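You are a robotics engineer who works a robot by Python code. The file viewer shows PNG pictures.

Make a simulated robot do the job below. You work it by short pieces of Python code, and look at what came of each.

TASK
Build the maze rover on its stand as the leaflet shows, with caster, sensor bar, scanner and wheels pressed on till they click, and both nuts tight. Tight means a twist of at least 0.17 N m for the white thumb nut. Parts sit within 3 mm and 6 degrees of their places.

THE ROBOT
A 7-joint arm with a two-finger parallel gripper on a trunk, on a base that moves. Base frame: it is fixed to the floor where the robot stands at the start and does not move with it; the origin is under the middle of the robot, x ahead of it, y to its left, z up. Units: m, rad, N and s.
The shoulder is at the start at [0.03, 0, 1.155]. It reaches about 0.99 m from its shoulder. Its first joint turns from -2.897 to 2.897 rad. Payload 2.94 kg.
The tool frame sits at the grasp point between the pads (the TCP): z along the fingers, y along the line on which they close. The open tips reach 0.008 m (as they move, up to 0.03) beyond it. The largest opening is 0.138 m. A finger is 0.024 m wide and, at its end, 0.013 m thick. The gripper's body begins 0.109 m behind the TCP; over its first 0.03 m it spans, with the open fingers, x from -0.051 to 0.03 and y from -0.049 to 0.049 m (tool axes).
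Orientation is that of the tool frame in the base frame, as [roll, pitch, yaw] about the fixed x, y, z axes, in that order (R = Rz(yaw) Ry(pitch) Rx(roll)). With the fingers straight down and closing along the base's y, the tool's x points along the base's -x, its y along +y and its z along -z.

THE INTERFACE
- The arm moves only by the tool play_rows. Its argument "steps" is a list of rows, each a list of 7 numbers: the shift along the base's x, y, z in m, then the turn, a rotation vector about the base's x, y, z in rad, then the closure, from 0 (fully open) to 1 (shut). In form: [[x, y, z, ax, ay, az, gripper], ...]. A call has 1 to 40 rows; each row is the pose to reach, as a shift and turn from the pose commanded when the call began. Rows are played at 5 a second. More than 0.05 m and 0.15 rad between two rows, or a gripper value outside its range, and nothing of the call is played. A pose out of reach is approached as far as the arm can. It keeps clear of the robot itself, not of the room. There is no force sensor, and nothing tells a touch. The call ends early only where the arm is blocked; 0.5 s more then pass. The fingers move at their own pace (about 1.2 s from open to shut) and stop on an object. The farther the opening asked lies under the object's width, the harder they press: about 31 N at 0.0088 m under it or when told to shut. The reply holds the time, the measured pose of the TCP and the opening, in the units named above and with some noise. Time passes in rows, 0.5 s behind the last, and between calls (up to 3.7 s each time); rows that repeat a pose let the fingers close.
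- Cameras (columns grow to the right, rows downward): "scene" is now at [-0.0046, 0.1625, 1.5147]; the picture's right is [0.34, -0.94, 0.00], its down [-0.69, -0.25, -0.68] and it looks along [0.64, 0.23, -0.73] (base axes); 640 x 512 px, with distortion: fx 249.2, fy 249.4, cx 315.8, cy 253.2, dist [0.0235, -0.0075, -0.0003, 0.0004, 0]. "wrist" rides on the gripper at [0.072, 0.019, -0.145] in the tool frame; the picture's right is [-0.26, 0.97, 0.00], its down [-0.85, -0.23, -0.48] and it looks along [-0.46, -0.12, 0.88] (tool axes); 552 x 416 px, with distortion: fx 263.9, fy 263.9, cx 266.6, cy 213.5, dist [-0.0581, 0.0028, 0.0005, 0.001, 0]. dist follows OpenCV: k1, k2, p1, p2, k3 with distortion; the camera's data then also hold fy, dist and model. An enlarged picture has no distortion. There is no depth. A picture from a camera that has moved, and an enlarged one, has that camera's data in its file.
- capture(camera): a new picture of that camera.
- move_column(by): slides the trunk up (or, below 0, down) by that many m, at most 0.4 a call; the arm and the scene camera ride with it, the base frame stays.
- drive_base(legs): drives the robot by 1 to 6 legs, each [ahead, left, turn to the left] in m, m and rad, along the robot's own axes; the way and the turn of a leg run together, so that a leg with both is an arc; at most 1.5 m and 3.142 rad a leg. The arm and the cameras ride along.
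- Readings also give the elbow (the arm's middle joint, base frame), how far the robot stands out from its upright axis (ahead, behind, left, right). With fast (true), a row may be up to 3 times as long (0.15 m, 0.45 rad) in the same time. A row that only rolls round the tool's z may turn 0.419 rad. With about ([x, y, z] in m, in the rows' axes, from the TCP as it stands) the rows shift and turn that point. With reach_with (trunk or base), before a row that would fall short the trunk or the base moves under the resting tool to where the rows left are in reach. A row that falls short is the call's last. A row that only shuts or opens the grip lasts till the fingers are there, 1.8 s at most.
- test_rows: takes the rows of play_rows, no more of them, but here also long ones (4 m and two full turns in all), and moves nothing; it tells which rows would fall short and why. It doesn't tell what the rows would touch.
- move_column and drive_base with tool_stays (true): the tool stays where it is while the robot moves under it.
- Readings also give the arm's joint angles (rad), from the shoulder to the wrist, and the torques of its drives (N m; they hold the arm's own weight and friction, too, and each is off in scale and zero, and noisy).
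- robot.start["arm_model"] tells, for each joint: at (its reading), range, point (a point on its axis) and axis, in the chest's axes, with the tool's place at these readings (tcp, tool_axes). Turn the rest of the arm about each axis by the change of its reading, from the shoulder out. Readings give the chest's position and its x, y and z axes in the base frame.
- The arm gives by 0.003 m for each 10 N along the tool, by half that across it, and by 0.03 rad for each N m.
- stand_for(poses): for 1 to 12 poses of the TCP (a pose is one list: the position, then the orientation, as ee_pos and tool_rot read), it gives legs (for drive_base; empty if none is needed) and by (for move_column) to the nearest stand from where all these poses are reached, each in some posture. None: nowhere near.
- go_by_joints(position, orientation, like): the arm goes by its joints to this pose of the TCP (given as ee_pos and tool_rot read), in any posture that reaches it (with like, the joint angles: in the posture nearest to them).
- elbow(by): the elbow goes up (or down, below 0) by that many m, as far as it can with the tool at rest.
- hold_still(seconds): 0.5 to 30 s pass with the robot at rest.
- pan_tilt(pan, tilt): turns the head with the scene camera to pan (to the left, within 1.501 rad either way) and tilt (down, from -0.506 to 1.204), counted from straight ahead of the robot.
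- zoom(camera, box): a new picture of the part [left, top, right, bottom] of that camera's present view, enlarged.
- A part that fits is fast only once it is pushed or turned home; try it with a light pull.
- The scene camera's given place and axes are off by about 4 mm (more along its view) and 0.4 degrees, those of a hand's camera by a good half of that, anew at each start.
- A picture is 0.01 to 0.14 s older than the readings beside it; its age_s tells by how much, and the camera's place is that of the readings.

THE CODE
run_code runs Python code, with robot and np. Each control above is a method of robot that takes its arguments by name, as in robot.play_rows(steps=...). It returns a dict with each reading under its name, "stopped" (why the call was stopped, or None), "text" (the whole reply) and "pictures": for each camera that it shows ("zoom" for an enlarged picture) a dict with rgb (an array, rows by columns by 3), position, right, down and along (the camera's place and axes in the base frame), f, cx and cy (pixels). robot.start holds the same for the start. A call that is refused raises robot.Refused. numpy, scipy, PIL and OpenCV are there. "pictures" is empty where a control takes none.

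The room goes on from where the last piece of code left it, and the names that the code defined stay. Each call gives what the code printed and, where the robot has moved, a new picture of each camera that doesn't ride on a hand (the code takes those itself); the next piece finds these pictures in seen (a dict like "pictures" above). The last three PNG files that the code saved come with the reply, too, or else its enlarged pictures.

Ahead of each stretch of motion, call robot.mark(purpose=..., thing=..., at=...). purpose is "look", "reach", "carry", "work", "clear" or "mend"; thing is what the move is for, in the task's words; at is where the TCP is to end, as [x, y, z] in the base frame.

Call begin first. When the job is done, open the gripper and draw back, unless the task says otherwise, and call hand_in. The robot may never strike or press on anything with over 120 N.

Request:
begin()

```text
The code runs in /workdir/runs/start0.
time_s: 0.0
ee_pos: [0.2883, 0.3221, 1.1181]
tool_rot: [-3.141, -0.002, 3.141]
finger_gap: 0.1377
joint angles: [-0.606, 0.138, 0.318, 1.874, -0.047, 1.136, 0.941]
joint torques: [-0.37, -11.66, 0.09, -7.63, 0.03, 0.0, 0.03]
elbow: [0.0919, 0.0529, 1.5071]
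trunk travel left (down, up): [-0.375, 0.079]
robot x, y, heading: [-0.0041, -0.0001, -0.002]
stands out: [0.339, 0.283, 0.415, 0.283]
chest position: [0.0006, 0.0005, 1.155]
chest axes: [[1.0, 0.0, 0.0], [0.0, 1.0, 0.0], [0.0, 0.0, 1.0]]
head pan, tilt: [0.349, 0.826]
at 0 s; pictures: scene
```

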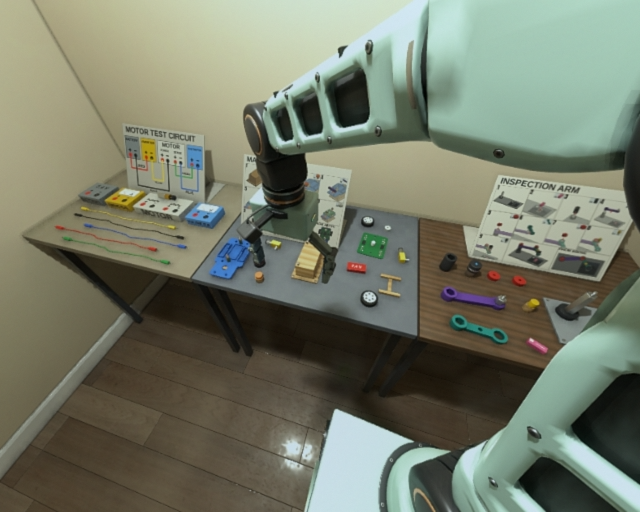

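```python
import json
print(robot.start.keys())
print(robot.start['text'])
for k,v in robot.start.items():
    if k not in('pictures','text'): print(k,v)
p=robot.start['pictures']
for c in p: print(c,{k:v for k,v in p[c].items() if k!='rgb'})
r=robot.zoom(camera='scene',box=[190,140,430,340])
print(r['text'])
print({k:v for k,v in r['pictures']['zoom'].items() if k!='rgb'}, r['pictures']['zoom']['rgb'].shape)
r=robot.capture(camera='wrist')
from PIL import Image
Image.fromarray(r['pictures']['wrist']['rgb']).save('w.png')
Image.fromarray(robot.zoom(camera='scene',box=[190,140,430,340])['pictures']['zoom']['rgb']).save('z.png')
```

```text
dict_keys(['stopped', 'text', 'time_s', 'ee_pos', 'tool_rot', 'finger_gap', 'joint angles', 'joint torques', 'elbow', 'trunk travel left (down, up)', 'robot x, y, heading', 'stands out', 'chest position', 'chest axes', 'head pan, tilt', 'pictures', 'arm_model'])
time_s: 0.0
ee_pos: [0.2883, 0.3221, 1.1181]
tool_rot: [-3.141, -0.002, 3.141]
finger_gap: 0.1377
joint angles: [-0.606, 0.138, 0.318, 1.874, -0.047, 1.136, 0.941]
joint torques: [-0.37, -11.66, 0.09, -7.63, 0.03, 0.0, 0.03]
elbow: [0.0919, 0.0529, 1.5071]
trunk travel left (down, up): [-0.375, 0.079]
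robot x, y, heading: [-0.0041, -0.0001, -0.002]
stands out: [0.339, 0.283, 0.415, 0.283]
chest position: [0.0006, 0.0005, 1.155]
chest axes: [[1.0, 0.0, 0.0], [0.0, 1.0, 0.0], [0.0, 0.0, 1.0]]
head pan, tilt: [0.349, 0.826]
stopped None
time_s 0.0
ee_pos [0.2883, 0.3221, 1.1181]
tool_rot [-3.141, -0.002, 3.141]
finger_gap 0.1377
joint angles [-0.606, 0.138, 0.318, 1.874, -0.047, 1.136, 0.941]
joint torques [-0.37, -11.66, 0.09, -7.63, 0.03, 0.0, 0.03]
elbow [0.0919, 0.0529, 1.5071]
trunk travel left (down, up) [-0.375, 0.079]
robot x, y, heading [-0.0041, -0.0001, -0.002]
stands out [0.339, 0.283, 0.415, 0.283]
chest position [0.0006, 0.0005, 1.155]
chest axes [[1.0, 0.0, 0.0], [0.0, 1.0, 0.0], [0.0, 0.0, 1.0]]
head pan, tilt [0.349, 0.826]
arm_model {'at': [-0.60545, 0.13806, 0.31748, 1.87466, -0.04747, 1.13621, 0.94021], 'range': [[-2.86234, 2.86234], [-1.46608, 2.05949], [-2.56563, 2.56563], [0.03491, 2.56563], [-2.86234, 2.86234], [-2.00713, 2.00713], [-3.00197, 3.00197]], 'point': [[0.03, 0.0, -0.14], [0.03, 0.0, 0.0], [0.0422, 0.0085, 0.107], [0.0911, 0.0553, 0.3521], [0.1608, 0.148, 0.3359], [0.2881, 0.3223, 0.2357], [0.2881, 0.3223, 0.1657]], 'axis': [[0.0, 0.0, -1.0], [-0.5691, 0.8223, 0.0], [0.1132, 0.0783, 0.9905], [-0.7949, 0.6052, 0.043], [0.5349, 0.7325, -0.4211], [-0.8077, 0.5897, -0.0001], [0.0001, -0.0001, -1.0]], 'slides': [False, False, False, False, False, False, False], 'tcp': [0.2881, 0.3223, -0.0363], 'tool_axes': [[-1.0, 0.0, -0.0001], [0.0, 1.0, -0.0001], [0.0001, -0.0001, -1.0]]}
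scene {'position': array([-0.0046,  0.1625,  1.5147]), 'right': array([ 0.3428, -0.9394,  0.    ]), 'down': array([-0.69  , -0.2518, -0.6786]), 'along': array([ 0.6375,  0.2326, -0.7345]), 'f': 249.2, 'cx': 315.8, 'cy': 253.2, 'fy': 249.4, 'dist': array([ 0.0235, -0.0075, -0.0003,  0.0004,  0.    ]), 'model': 'radial', 'age_s': 0.047}
wrist {'position': array([0.2164, 0.3412, 1.2633]), 'right': array([ 0.2635,  0.9647, -0.0011]), 'down': array([ 0.8486, -0.2313,  0.4757]), 'along': array([ 0.4586, -0.1262, -0.8796]), 'f': 263.9, 'cx': 266.6, 'cy': 213.5, 'fy': 263.9, 'dist': array([-0.0581,  0.0028,  0.0005,  0.001 ,  0.    ]), 'model': 'radial', 'age_s': 0.05}
2.57 times; it has an f, cx and cy of its own
{'position': array([-0.0046,  0.1625,  1.5147]), 'right': array([ 0.3428, -0.9394,  0.    ]), 'down': array([-0.69  , -0.2518, -0.6786]), 'along': array([ 0.6375,  0.2326, -0.7345]), 'f': 640.7, 'cx': 334.8, 'cy': 289.4, 'age_s': 0.047} (512, 640, 3)
at 0 s; pictures: w.png, z.png
```

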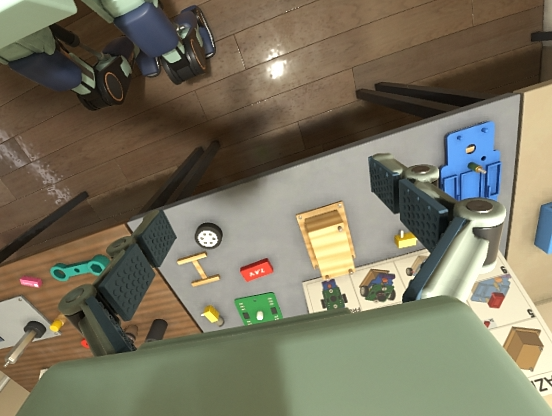

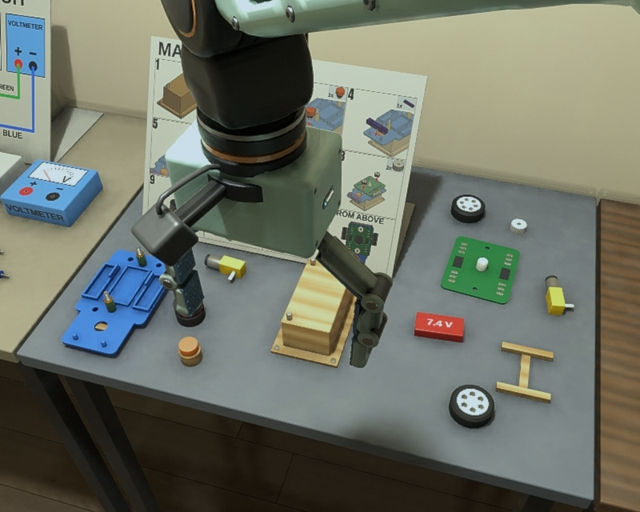

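```python
import cv2
from PIL import Image, ImageDraw
from scipy.spatial.transform import Rotation as Rot
np.set_printoptions(precision=4,suppress=True)
def ray(p,u,v):
    f=p['f']; fy=p.get('fy',f)
    if 'dist' in p and p['dist'] is not None:
        K=np.array([[f,0,p['cx']],[0,fy,p['cy']],[0,0,1.]])
        x,y=cv2.undistortPointsIter(np.array([[[u,v]]],float),K,np.array(p['dist'],float),None,None,(3,50,1e-9))[0,0]
    else: x=(u-p['cx'])/f; y=(v-p['cy'])/fy
    d=x*np.array(p['right'])+y*np.array(p['down'])+np.array(p['along'])
    return np.array(p['position'],float),d/np.linalg.norm(d)
def onz(p,u,v,z):
    o,d=ray(p,u,v); return o+d*(z-o[2])/d[2]
def proj(p,X):
    X=np.atleast_2d(np.array(X,float))-np.array(p['position'])
    c=np.stack([X@p['right'],X@p['down'],X@p['along']],1)
    f=p['f']; fy=p.get('fy',f)
    K=np.array([[f,0,p['cx']],[0,fy,p['cy']],[0,0,1.]])
    d=np.array(p['dist'],float) if p.get('dist') is not None else np.zeros(5)
    return cv2.projectPoints(c,np.zeros(3),np.zeros(3),K,d)[0][:,0].squeeze()
def tri(*obs):
    A=np.zeros((3,3));b=np.zeros(3);L=[]
    for p,u,v in obs:
        o,d=ray(p,u,v);M=np.eye(3)-np.outer(d,d);A+=M;b+=M@o;L.append((o,M))
    X=np.linalg.solve(A,b)
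    return X,[round(float(np.linalg.norm(M@(X-o))),4) for o,M in L]
def save(p,name,s=1):
    im=Image.fromarray(p['rgb'])
    if s!=1: im=im.resize((int(im.width*s),int(im.height*s)),Image.BICUBIC)
    im.save(name)
def zoom(cam,box,name=None,s=1):
    p=robot.zoom(camera=cam,box=[int(b) for b in box])['pictures']['zoom']
    if name: save(p,name,s)
    return p
S0=robot.capture(camera='scene')['pictures']['scene']
W0=robot.capture(camera='wrist')['pictures']['wrist']
print(tri((S0,369,298),(W0,208.5,236)))
print(tri((S0,373.5,242),(W0,259.5,315)))
print(tri((S0,356.5,265.5),(W0,256,268)))
a=zoom('scene',[200,220,307,305],'a.png',1.5)
b=zoom('scene',[330,205,437,315],'b.png',1.5)
c=zoom('wrist',[290,230,552,416],'c.png',1.8)
```

```text
(array([0.4655, 0.1527, 0.8254]), [0.002, 0.002])
(array([0.7175, 0.1878, 0.8257]), [0.0066, 0.0066])
(array([0.5679, 0.2222, 0.8358]), [0.008, 0.008])
at 0 s; pictures: a.png, b.png, c.png
```

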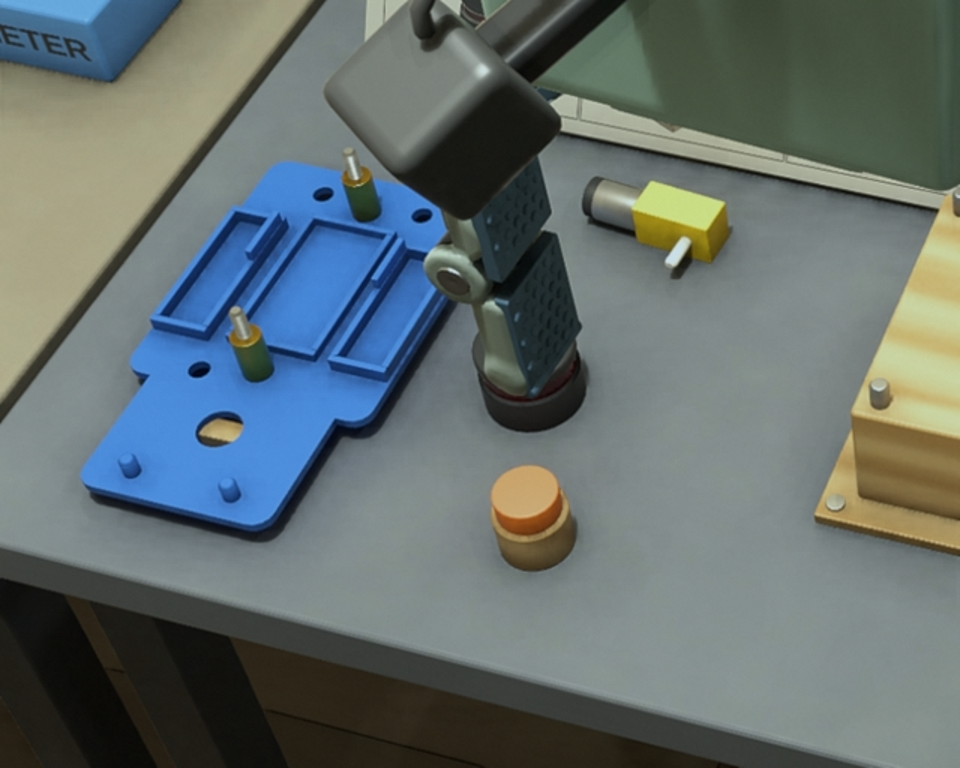

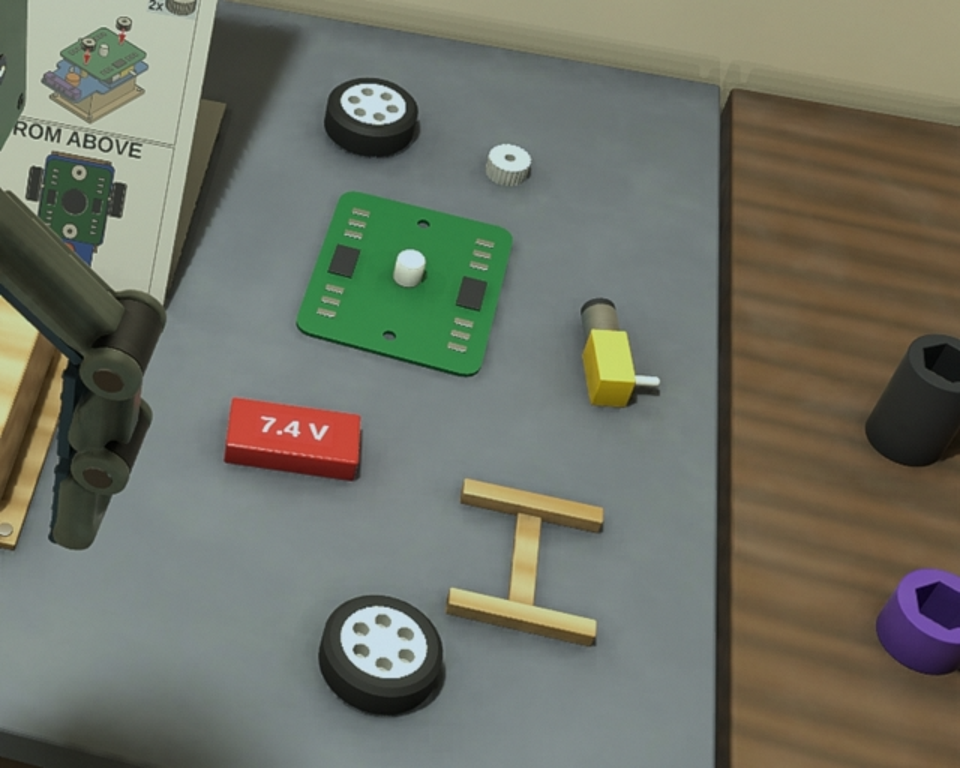

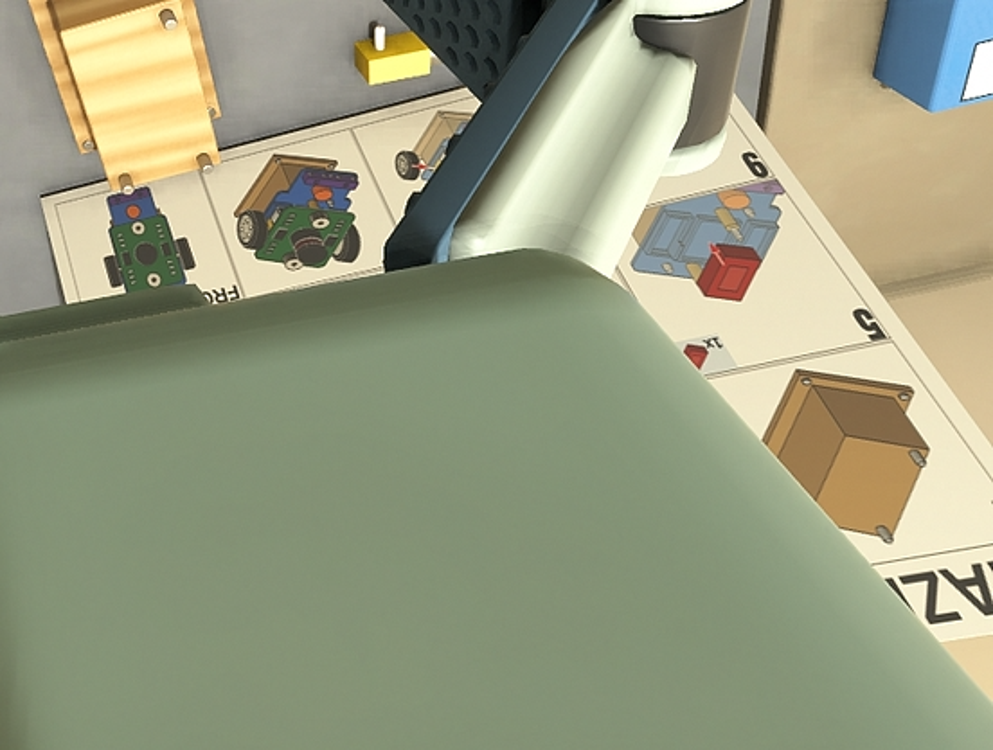

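```python
for n,(u,v,z) in dict(tabFL=(193,279,.81),tabFR=(417,336,.81),tabBR=(418,217,.81),leafR=(339,247,.81),leafL=(241,232,.81),chassis=(231,259,.82),caster=(259,274,.84),stand=(309,255,.87),wheel1=(369,298,.825),wheel2=(368,220,.825),nut=(388,227,.82),board=(373,245,.815),motor=(403,255,.83),H=(390,285,.82),batt=(357,266,.83),legL=(249,354,0),legR=(368,392,0),legL2=(236,350,0),baseC=(335,409,.3)).items():
    print(n,onz(S0,u,v,z))
print(onz(W0,358,94,0),onz(W0,215,143,0),onz(W0,205,50,0.05),onz(W0,115,85,0.05))
d=zoom('scene',[230,145,360,255],'a.png',1.5)
e=zoom('wrist',[0,0,300,226],'b.png',1.5)
e=zoom('wrist',[370,100,530,300],'c.png',1.5)
```

```text
tabFL [0.3443 0.7472 0.81  ]
tabFR [ 0.3983 -0.0063  0.81  ]
tabBR [0.9665 0.0358 0.81  ]
leafR [0.6696 0.3112 0.81  ]
leafL [0.613  0.7198 0.81  ]
chassis [0.4631 0.6678 0.82  ]
caster [0.4235 0.5254 0.84  ]
stand [0.5388 0.3861 0.87  ]
wheel1 [0.4681 0.1523 0.825 ]
wheel2 [0.8527 0.237  0.825 ]
nut [0.8424 0.1494 0.82  ]
board [0.7211 0.1876 0.815 ]
motor [0.6918 0.0728 0.83  ]
H [0.5468 0.0962 0.82  ]
batt [0.5817 0.2199 0.83  ]
legL [0.3988 0.7368 0.    ]
legR [0.4423 0.0235 0.    ]
legL2 [0.3931 0.8233 0.    ]
baseC [0.2434 0.1675 0.3   ]
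[0.3998 0.7098 0.    ] [0.44   0.0226 0.    ] [0.067  0.1249 0.05  ] [ 0.0781 -0.2927  0.05  ]
at 0 s; pictures: a.png, b.png, c.png
```

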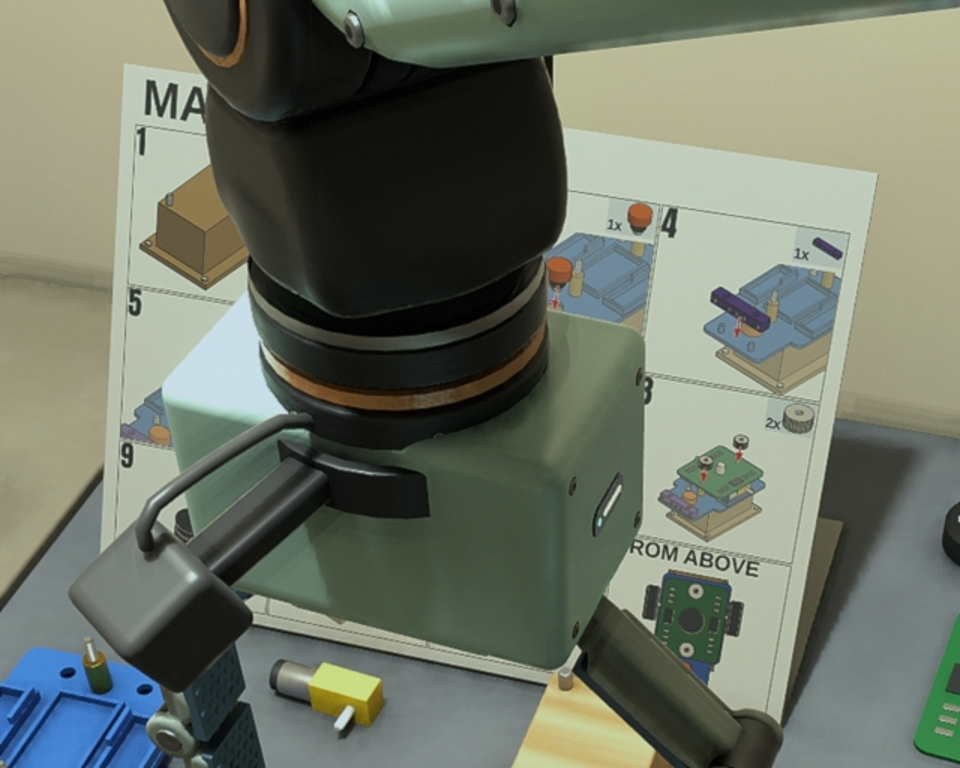

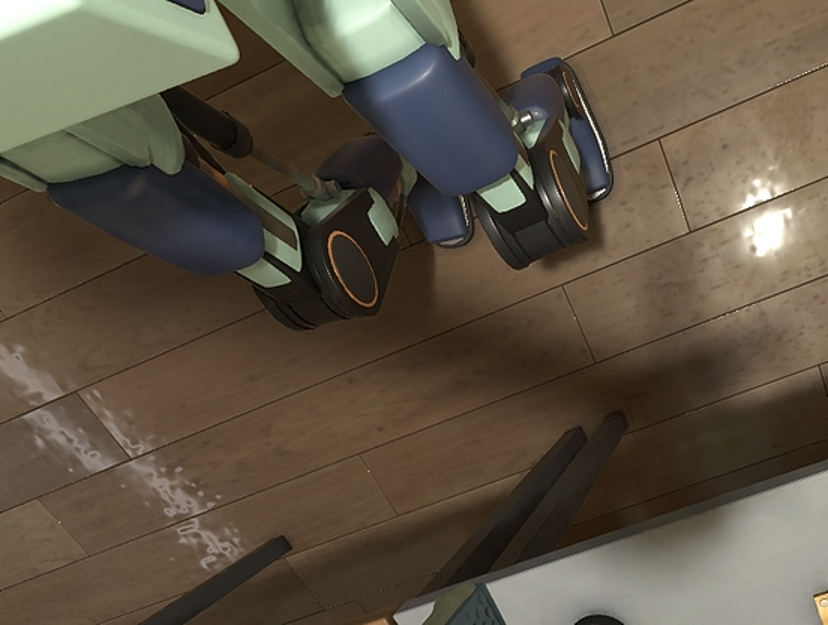

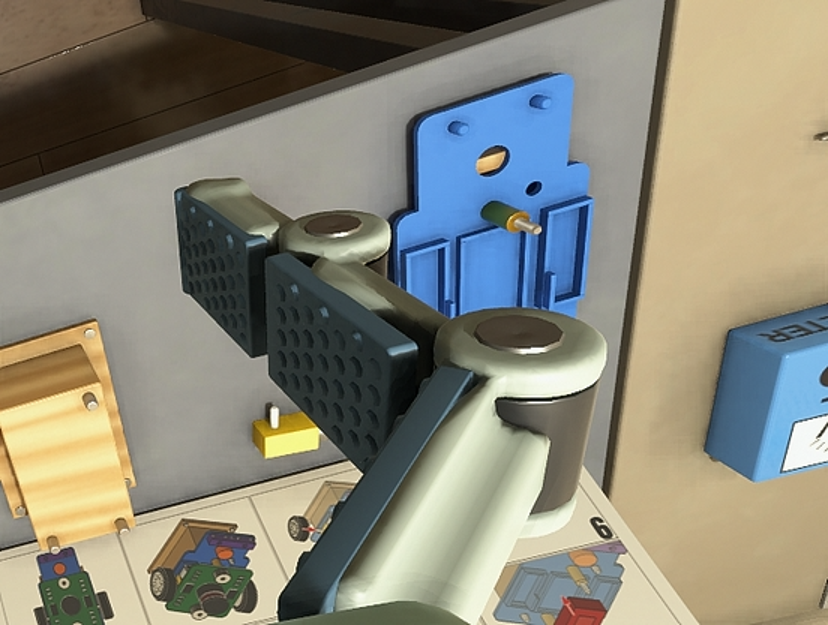

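```python
print(tri((S0,335,409),(W0,87,20)))
robot.mark(purpose='look',thing='leaflet',at=[0.288,0.322,1.118])
r=robot.drive_base(legs=[[0.03,0.35,0.0]],tool_stays=True)
print(r['text'])
r=robot.pan_tilt(pan=-0.12,tilt=0.85)
print(r['text'])
```

```text
(array([0.1123, 0.167 , 0.9312]), [0.003, 0.003])
time_s: 2.0
ee_pos: [0.2885, 0.3218, 1.1179]
tool_rot: [-3.141, -0.002, 3.141]
finger_gap: 0.1377
joint angles: [-0.527, -0.005, 0.265, 2.037, 0.002, 1.11, 0.792]
joint torques: [-0.75, -8.43, -0.2, -8.24, -0.06, 0.03, 0.04]
elbow: [0.0569, 0.0877, 1.5133]
trunk travel left (down, up): [-0.375, 0.079]
robot x, y, heading: [0.0083, 0.0661, -0.001]
stands out: [0.334, 0.283, 0.35, 0.283]
chest position: [0.0055, 0.0652, 1.1551]
chest axes: [[1.0, 0.0, 0.0], [0.0, 1.0, 0.0003], [0.0, -0.0003, 1.0]]
head pan, tilt: [0.349, 0.826]
cut short: leg 1
time_s: 3.0
ee_pos: [0.2899, 0.3212, 1.1184]
tool_rot: [-3.141, -0.002, 3.141]
finger_gap: 0.1377
joint angles: [-0.527, -0.005, 0.265, 2.037, 0.002, 1.11, 0.792]
joint torques: [-0.46, -9.46, -0.34, -7.73, -0.02, -0.07, -0.02]
elbow: [0.0569, 0.0877, 1.5133]
trunk travel left (down, up): [-0.375, 0.079]
robot x, y, heading: [0.0083, 0.0662, -0.001]
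stands out: [0.334, 0.283, 0.351, 0.283]
chest position: [0.0055, 0.0655, 1.1551]
chest axes: [[1.0, 0.0, 0.0], [0.0, 1.0, 0.0], [0.0, 0.0, 1.0]]
head pan, tilt: [0.349, 0.826]
cut short: leg 1
at 3 s; pictures: scene
```

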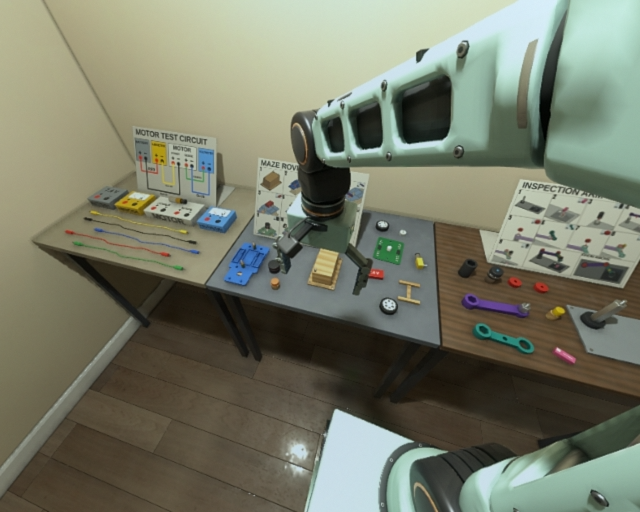

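```python
print({k:v for k,v in r.items() if k not in('pictures','text')})
q=robot.capture(camera='scene')
print(q['text'])
S1=q['pictures']['scene']
print({k:v for k,v in S1.items() if k!='rgb'})
a=zoom('scene',[220,145,380,300],'a.png',1.5)
```

```text
{'stopped': None, 'time_s': 3.0, 'ee_pos': [0.2899, 0.3212, 1.1184], 'tool_rot': [-3.141, -0.002, 3.141], 'finger_gap': 0.1377, 'joint angles': [-0.527, -0.005, 0.265, 2.037, 0.002, 1.11, 0.792], 'joint torques': [-0.46, -9.46, -0.34, -7.73, -0.02, -0.07, -0.02], 'elbow': [0.0569, 0.0877, 1.5133], 'trunk travel left (down, up)': [-0.375, 0.079], 'robot x, y, heading': [0.0083, 0.0662, -0.001], 'stands out': [0.334, 0.283, 0.351, 0.283], 'chest position': [0.0055, 0.0655, 1.1551], 'chest axes': [[1.0, 0.0, 0.0], [0.0, 1.0, 0.0], [0.0, 0.0, 1.0]], 'head pan, tilt': [0.349, 0.826], 'cut short': 'leg 1'}
taken
{'position': array([0.0013, 0.2271, 1.5147]), 'right': array([ 0.3428, -0.9394,  0.    ]), 'down': array([-0.69  , -0.2518, -0.6786]), 'along': array([ 0.6375,  0.2326, -0.7345]), 'f': 249.2, 'cx': 315.8, 'cy': 253.2, 'fy': 249.4, 'dist': array([ 0.0235, -0.0075, -0.0003,  0.0004,  0.    ]), 'model': 'radial', 'age_s': 0.053}
at 3 s; pictures: a.png
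```

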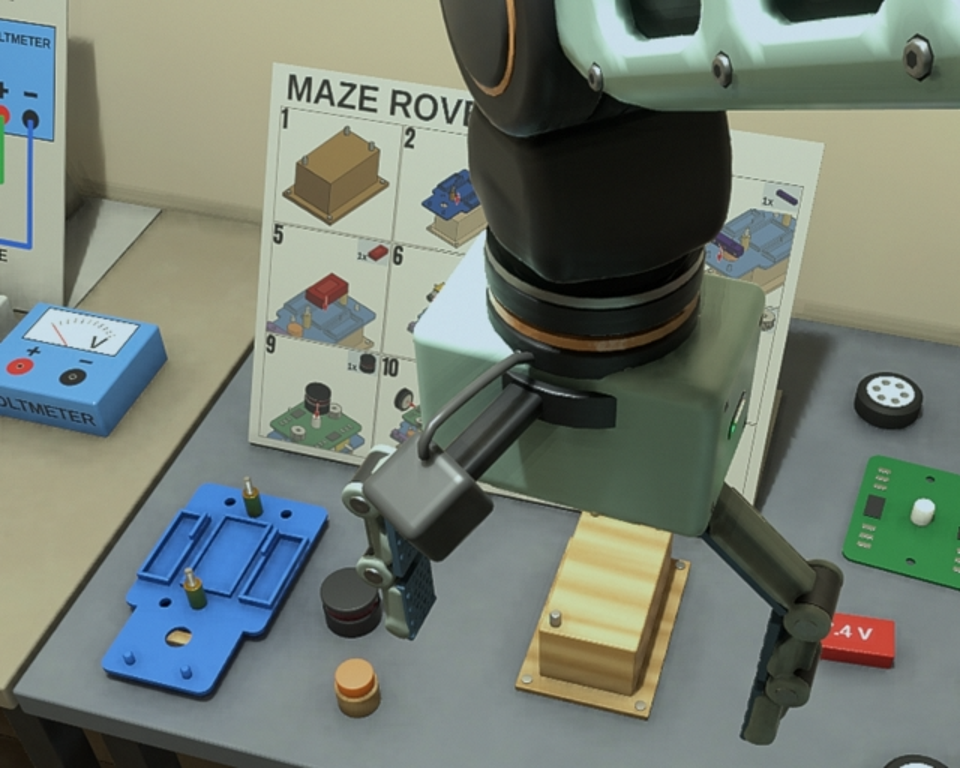

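```python
for st in ([[0,-0.05,0,0,0,0,0],[0,-0.1,0,0,0,0,0],[0,-0.2,0,0,0,0,0],[0,-0.28,0,0,0,0,0]],
           [[0.05,-0.03,0,0,0,0,0],[0.1,-0.1,0,0,0,0,0],[0.15,-0.2,0,0,0,0,0],[0.18,-0.35,0,0,0,0,0]]):
    print(robot.test_rows(steps=st)['text']); print()
down=[np.pi,0,np.pi]
poses=[[0.46,0.67,0.82]+down,[0.54,0.385,0.88]+down,[0.85,0.237,0.82]+down,[0.84,0.15,0.82]+down,[0.69,0.07,0.82]+down,[0.468,0.15,0.82]+down]
print(robot.stand_for(poses=poses)['text'])
```

```text
every row is in reach

every row is in reach

legs: [[0.225, 0.3, 0.0]]
by: 0.0
at 3 s; pictures: scene
```

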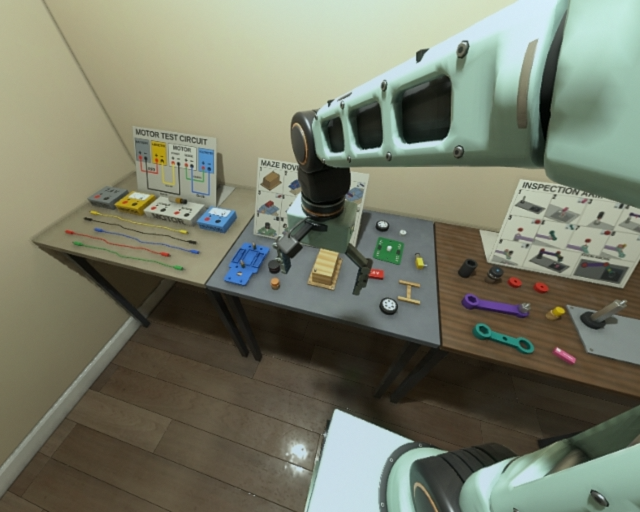

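```python
from scipy.spatial.transform import Slerp
def RM(rpy): return Rot.from_euler('xyz',rpy)
DOWN=Rot.from_matrix(np.diag([-1.,1,-1]))
def Rz(a): return Rot.from_rotvec([0,0,a])
class C: pass
cmd=C(); cmd.p=np.array([0.2890,0.3216,1.1182]); cmd.R=DOWN; cmd.g=0.0
LOG=[]
def brief(r):
    R=RM(r['tool_rot'])
    print('t',r['time_s'],'pos',r['ee_pos'],'err mm',np.round((np.array(r['ee_pos'])-cmd.p)*1000,1),'rot err deg',np.round(np.degrees((R*cmd.R.inv()).as_rotvec()),2),'gap',r['finger_gap'],'stopped',r['stopped'])
    print('   q',r['joint angles'],'tau',r['joint torques'])
    ex={k:v for k,v in r.items() if k not in ('stopped','text','time_s','ee_pos','tool_rot','finger_gap','joint angles','joint torques','elbow','trunk travel left (down, up)','robot x, y, heading','stands out','chest position','chest axes','head pan, tilt','pictures')}
    if ex: print('   extra',ex)
def mkrows(wps):
    # wps: (pos, R, grip, step m) ; None keeps the previous value
    rows=[];p0,R0,g0=cmd.p,cmd.R,cmd.g
    for w in wps:
        p,R,g=w[:3]; st=w[3] if len(w)>3 else 0.045
        p=p0 if p is None else np.array(p,float); R=R0 if R is None else R; g=g0 if g is None else g
        dr=(R*R0.inv()).as_rotvec(); sa=w[4] if len(w)>4 else 0.14
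        n=max(1,int(np.ceil(np.linalg.norm(p-p0)/st-1e-9)),int(np.ceil(np.linalg.norm(dr)/sa-1e-9)))
        for i in range(1,n+1):
            t=i/n; Ri=Rot.from_rotvec(dr*t)*R0
            rows.append((p0+(p-p0)*t,Ri,g0+(g-g0)*t))
        p0,R0,g0=p,R,g
    return rows
def rel(rows): return [[*map(float,p-cmd.p),*map(float,(R*cmd.R.inv()).as_rotvec()),float(np.clip(g,0,1))] for p,R,g in rows]
def play(rows,quiet=False,**kw):
    global last
    while rows:
        ch,rows=rows[:40],rows[40:]
        r=robot.play_rows(steps=rel(ch),**kw); last=r
        cmd.p,cmd.R,cmd.g=ch[-1]
        LOG.append((cmd.p.copy(),cmd.R,cmd.g,{k:v for k,v in r.items() if k!='pictures'}))
        if not quiet or r['stopped']: brief(r)
        if r['stopped']: print(r['text']); break
    return r
def go(*wps,**kw): return play(mkrows(wps),**kw)
def test(*wps):
    rows=mkrows([(w[0],w[1],w[2],9,9) for w in wps]); print(robot.test_rows(steps=rel(rows))['text'])
robot.mark(purpose='look',thing='leaflet',at=[0.31,-0.12,1.10])
r=go(([0.33,0.12,1.11],None,0),([0.31,-0.12,1.10],None,0))
print(r['text'])
S2=robot.capture(camera='scene')['pictures']['scene']
Z2a=zoom('scene',[215,215,320,300]); Z2b=zoom('scene',[295,215,400,300]); Z2c=zoom('scene',[350,215,455,320])
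a=zoom('scene',[245,150,375,255],'a.png',2)
```

```text
t 5.7 pos [0.3089, -0.1195, 1.0985] err mm [-1.1  0.5 -1.5] rot err deg [ 0.09  0.11 -0.03] gap 0.1377 stopped None
   q [0.03, -0.084, -0.538, 2.162, -0.047, 1.052, -0.543] tau [-0.87, -7.2, 0.57, -6.9, -0.13, -0.06, 0.01]
   extra {"joints allow a turn about the tool's z of": [3.491, -2.443]}
time_s: 5.7
ee_pos: [0.3089, -0.1195, 1.0985]
tool_rot: [3.14, -0.002, 3.141]
finger_gap: 0.1377
joint angles: [0.03, -0.084, -0.538, 2.162, -0.047, 1.052, -0.543]
joint torques: [-0.87, -7.2, 0.57, -6.9, -0.13, -0.06, 0.01]
elbow: [0.0357, 0.047, 1.5171]
joints allow a turn about the tool's z of: [3.491, -2.443]
trunk travel left (down, up): [-0.375, 0.079]
robot x, y, heading: [0.0083, 0.0662, -0.001]
stands out: [0.354, 0.283, 0.283, 0.283]
chest position: [0.0056, 0.0655, 1.1551]
chest axes: [[1.0, 0.0, -0.0001], [0.0, 1.0, 0.0], [0.0001, 0.0, 1.0]]
head pan, tilt: [0.349, 0.826]
at 6 s; pictures: scene, a.png
```

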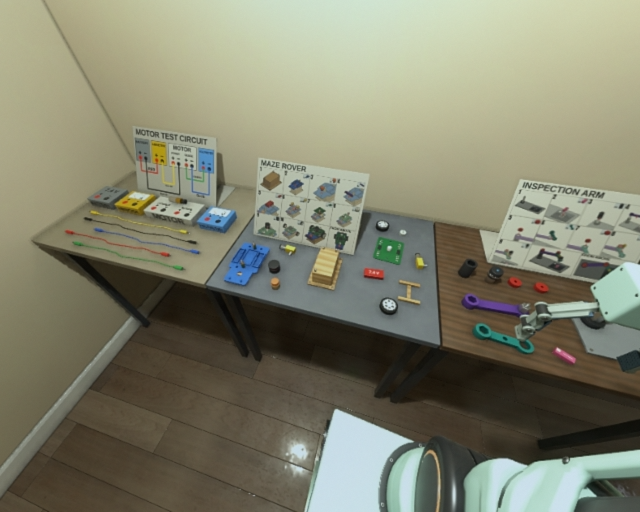

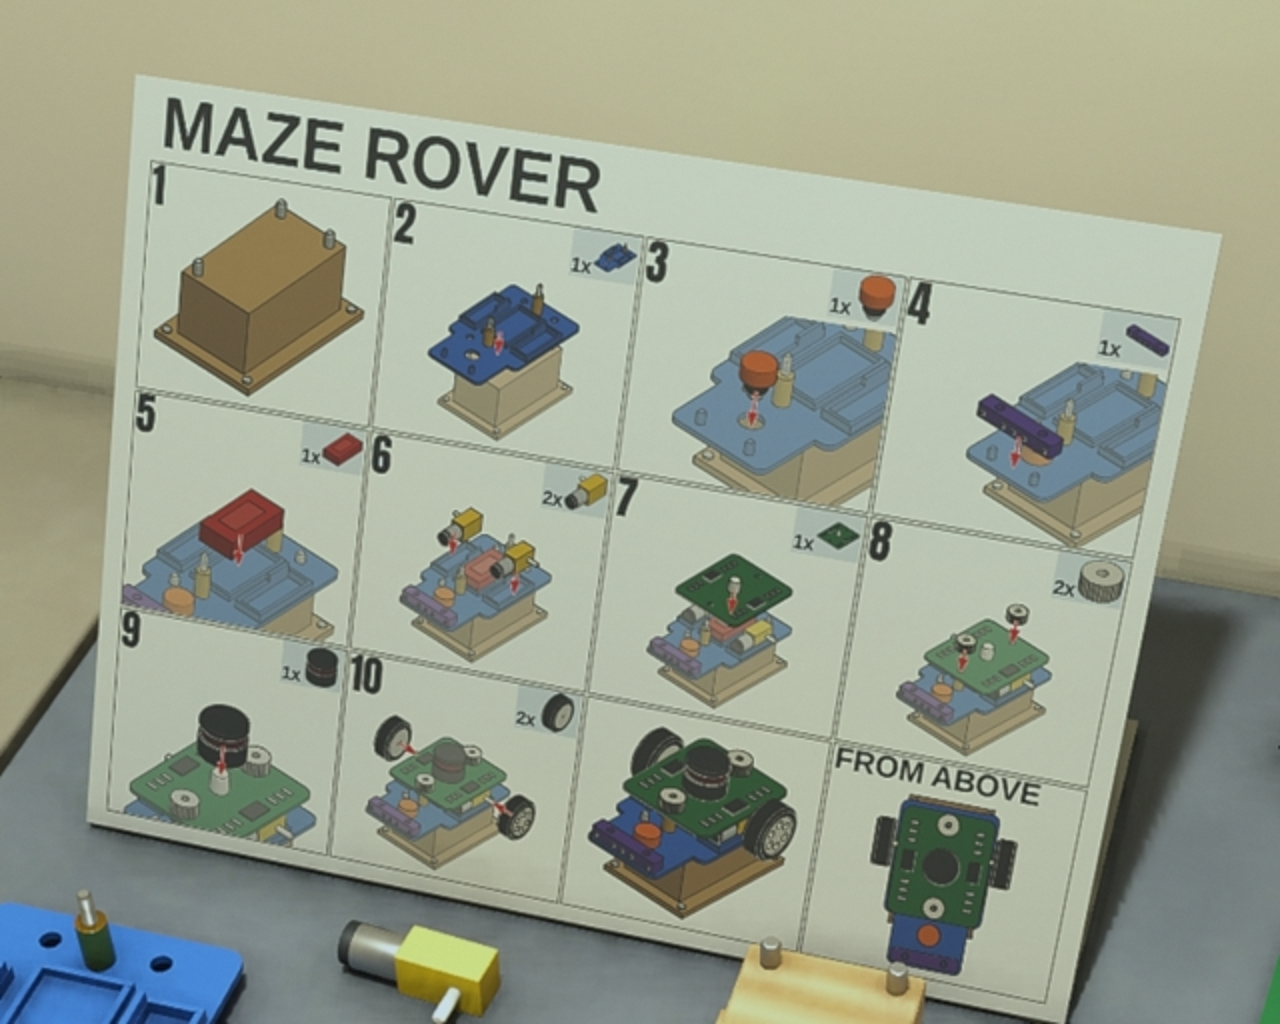

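```python
a=zoom('scene',[200,190,450,350],'a.png',2)
b=zoom('scene',[30,150,260,310],'b.png',2)
c=zoom('scene',[430,200,640,390],'c.png',2)
```

```text
at 6 s; pictures: a.png, b.png, c.png
```

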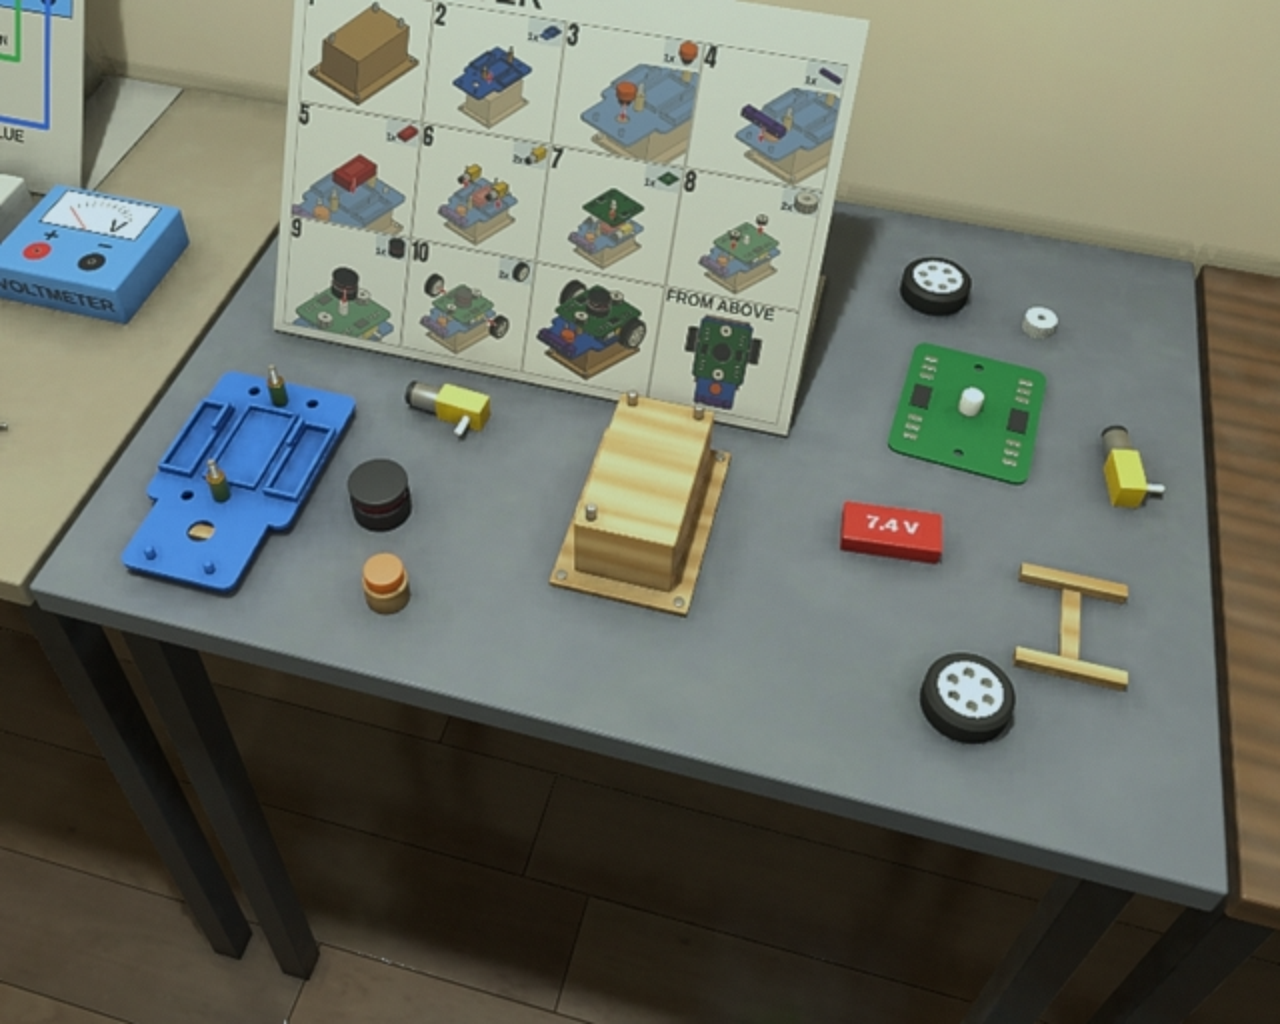

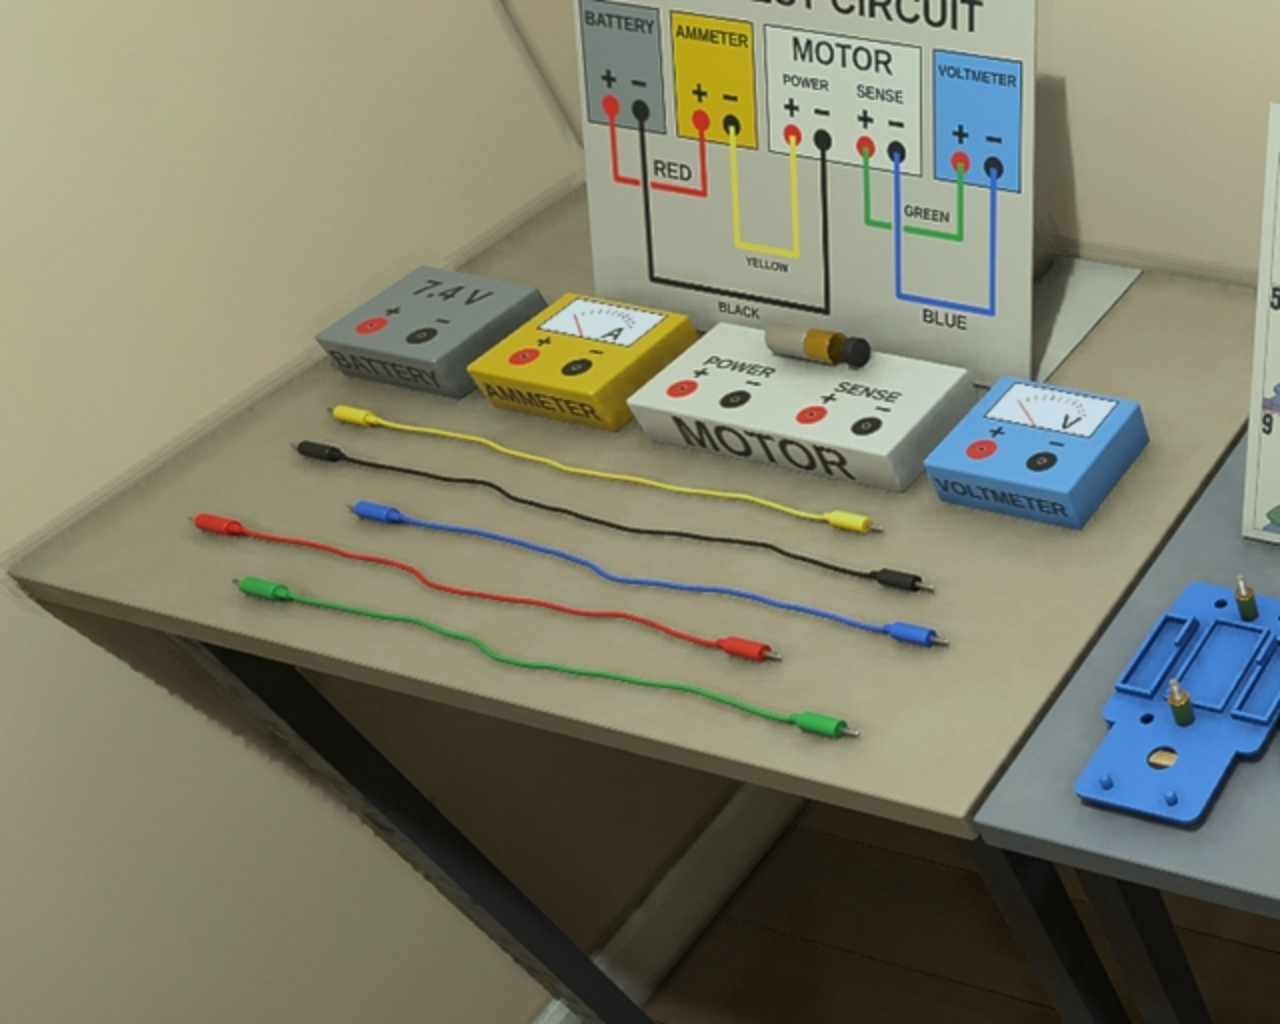

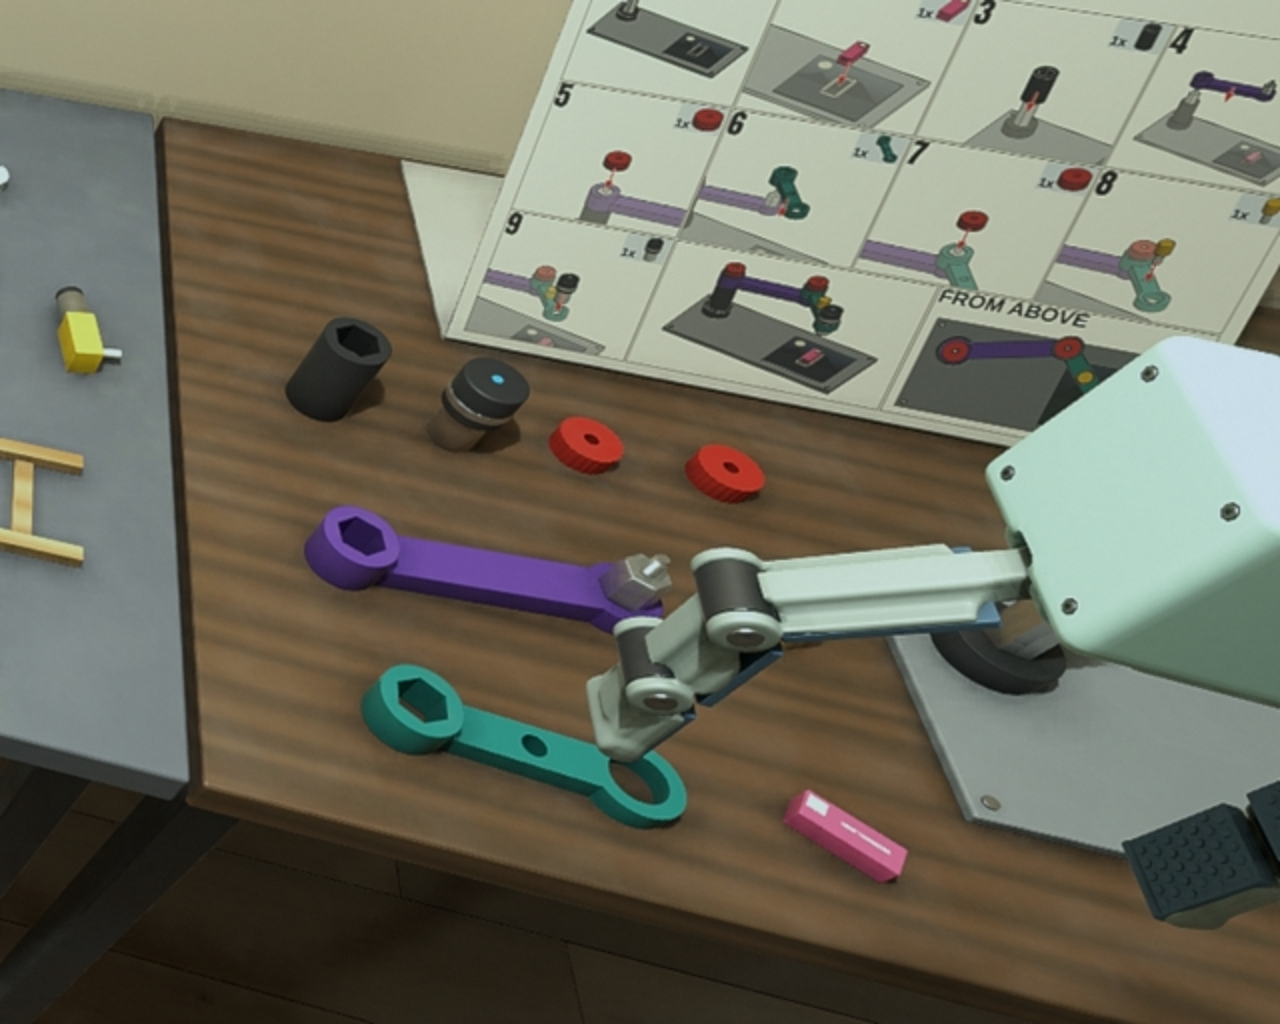

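```python
def sync(r):
    cmd.p=np.array(r['ee_pos'],float); cmd.R=RM(r['tool_rot'])
robot.mark(purpose='look',thing='rover parts',at=[0.47,0.165,1.10])
r=robot.drive_base(legs=[[0.16,0.285,0.0]])
print(r['text']); sync(r)
r=robot.pan_tilt(pan=-0.2,tilt=0.95)
print(r['text']); sync(r)
W3=robot.capture(camera='wrist')['pictures']['wrist']; save(W3,'w.png',2)
```

```text
time_s: 8.8
ee_pos: [0.4674, 0.1649, 1.0996]
tool_rot: [-3.141, -0.002, 3.141]
finger_gap: 0.1377
joint angles: [0.028, -0.084, -0.536, 2.164, -0.051, 1.051, -0.538]
joint torques: [-0.41, -6.45, 0.27, -7.67, 0.11, 0.03, -0.05]
elbow: [0.1911, 0.3309, 1.5135]
trunk travel left (down, up): [-0.375, 0.079]
robot x, y, heading: [0.1634, 0.3486, 0.001]
stands out: [0.354, 0.283, 0.283, 0.283]
chest position: [0.1636, 0.3492, 1.1551]
chest axes: [[1.0, 0.0, 0.0002], [0.0, 1.0, 0.0003], [-0.0002, -0.0003, 1.0]]
head pan, tilt: [0.349, 0.826]
time_s: 10.9
ee_pos: [0.4678, 0.1654, 1.0995]
tool_rot: [-3.141, -0.002, 3.141]
finger_gap: 0.1377
joint angles: [0.028, -0.084, -0.536, 2.164, -0.049, 1.051, -0.539]
joint torques: [-0.34, -6.22, 0.03, -7.5, -0.04, -0.01, 0.01]
elbow: [0.1894, 0.3313, 1.5143]
trunk travel left (down, up): [-0.375, 0.079]
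robot x, y, heading: [0.1635, 0.3488, 0.001]
stands out: [0.354, 0.283, 0.283, 0.283]
chest position: [0.1639, 0.3497, 1.1551]
chest axes: [[1.0, 0.0, 0.0], [0.0, 1.0, 0.0], [0.0, 0.0, 1.0]]
head pan, tilt: [-0.201, 0.949]
at 11 s; pictures: scene, w.png
```

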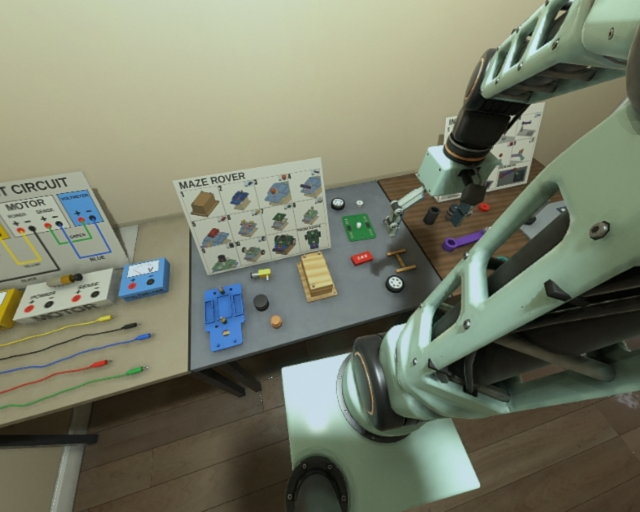

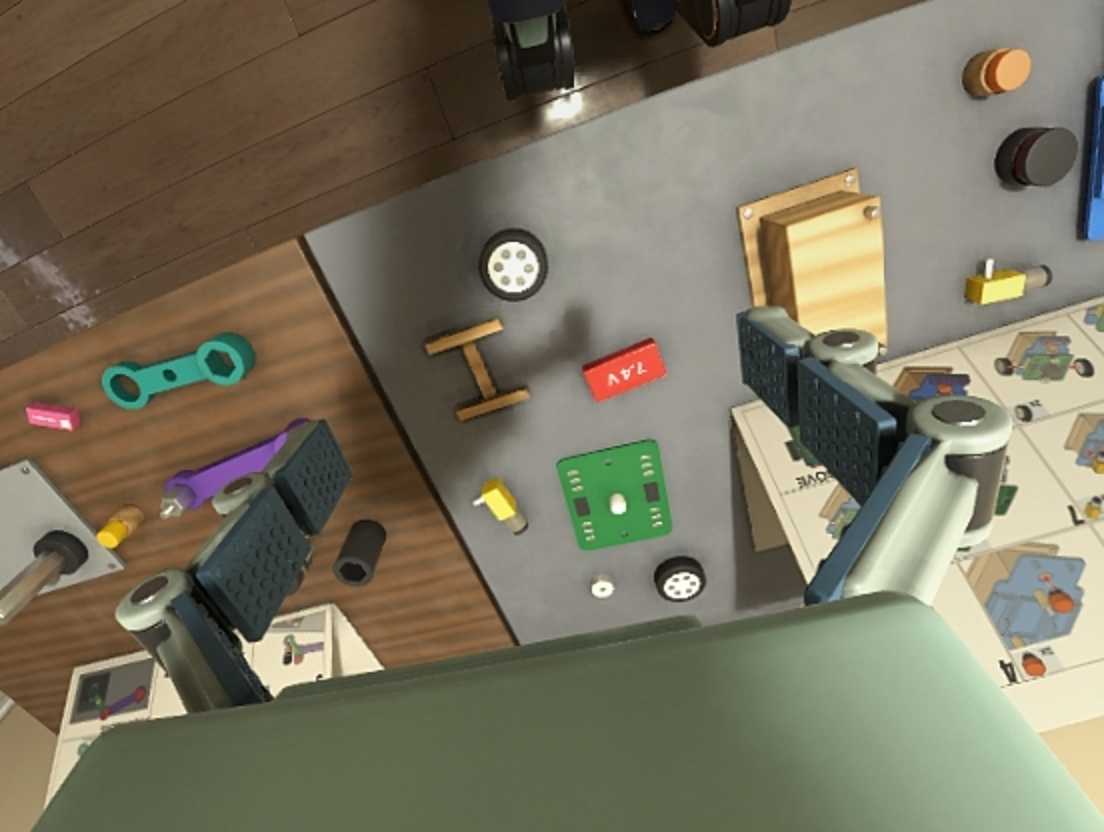

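```python
S3=seen['scene']
print({k:v for k,v in S3.items() if k!='rgb'})
a=zoom('scene',[170,150,340,286],'a.png',2)
b=zoom('scene',[190,245,345,369],'b.png',2)
c=zoom('scene',[300,175,450,305],'c.png',2)
```

```text
{'position': array([0.156 , 0.4693, 1.5051]), 'right': array([-0.2001, -0.9798,  0.    ]), 'down': array([-0.797 ,  0.1628, -0.5816]), 'along': array([ 0.5698, -0.1164, -0.8135]), 'f': 249.2, 'cx': 315.8, 'cy': 253.2, 'fy': 249.4, 'dist': array([ 0.0235, -0.0075, -0.0003,  0.0004,  0.    ]), 'model': 'radial', 'age_s': 0.023}
at 11 s; pictures: a.png, b.png, c.png
```

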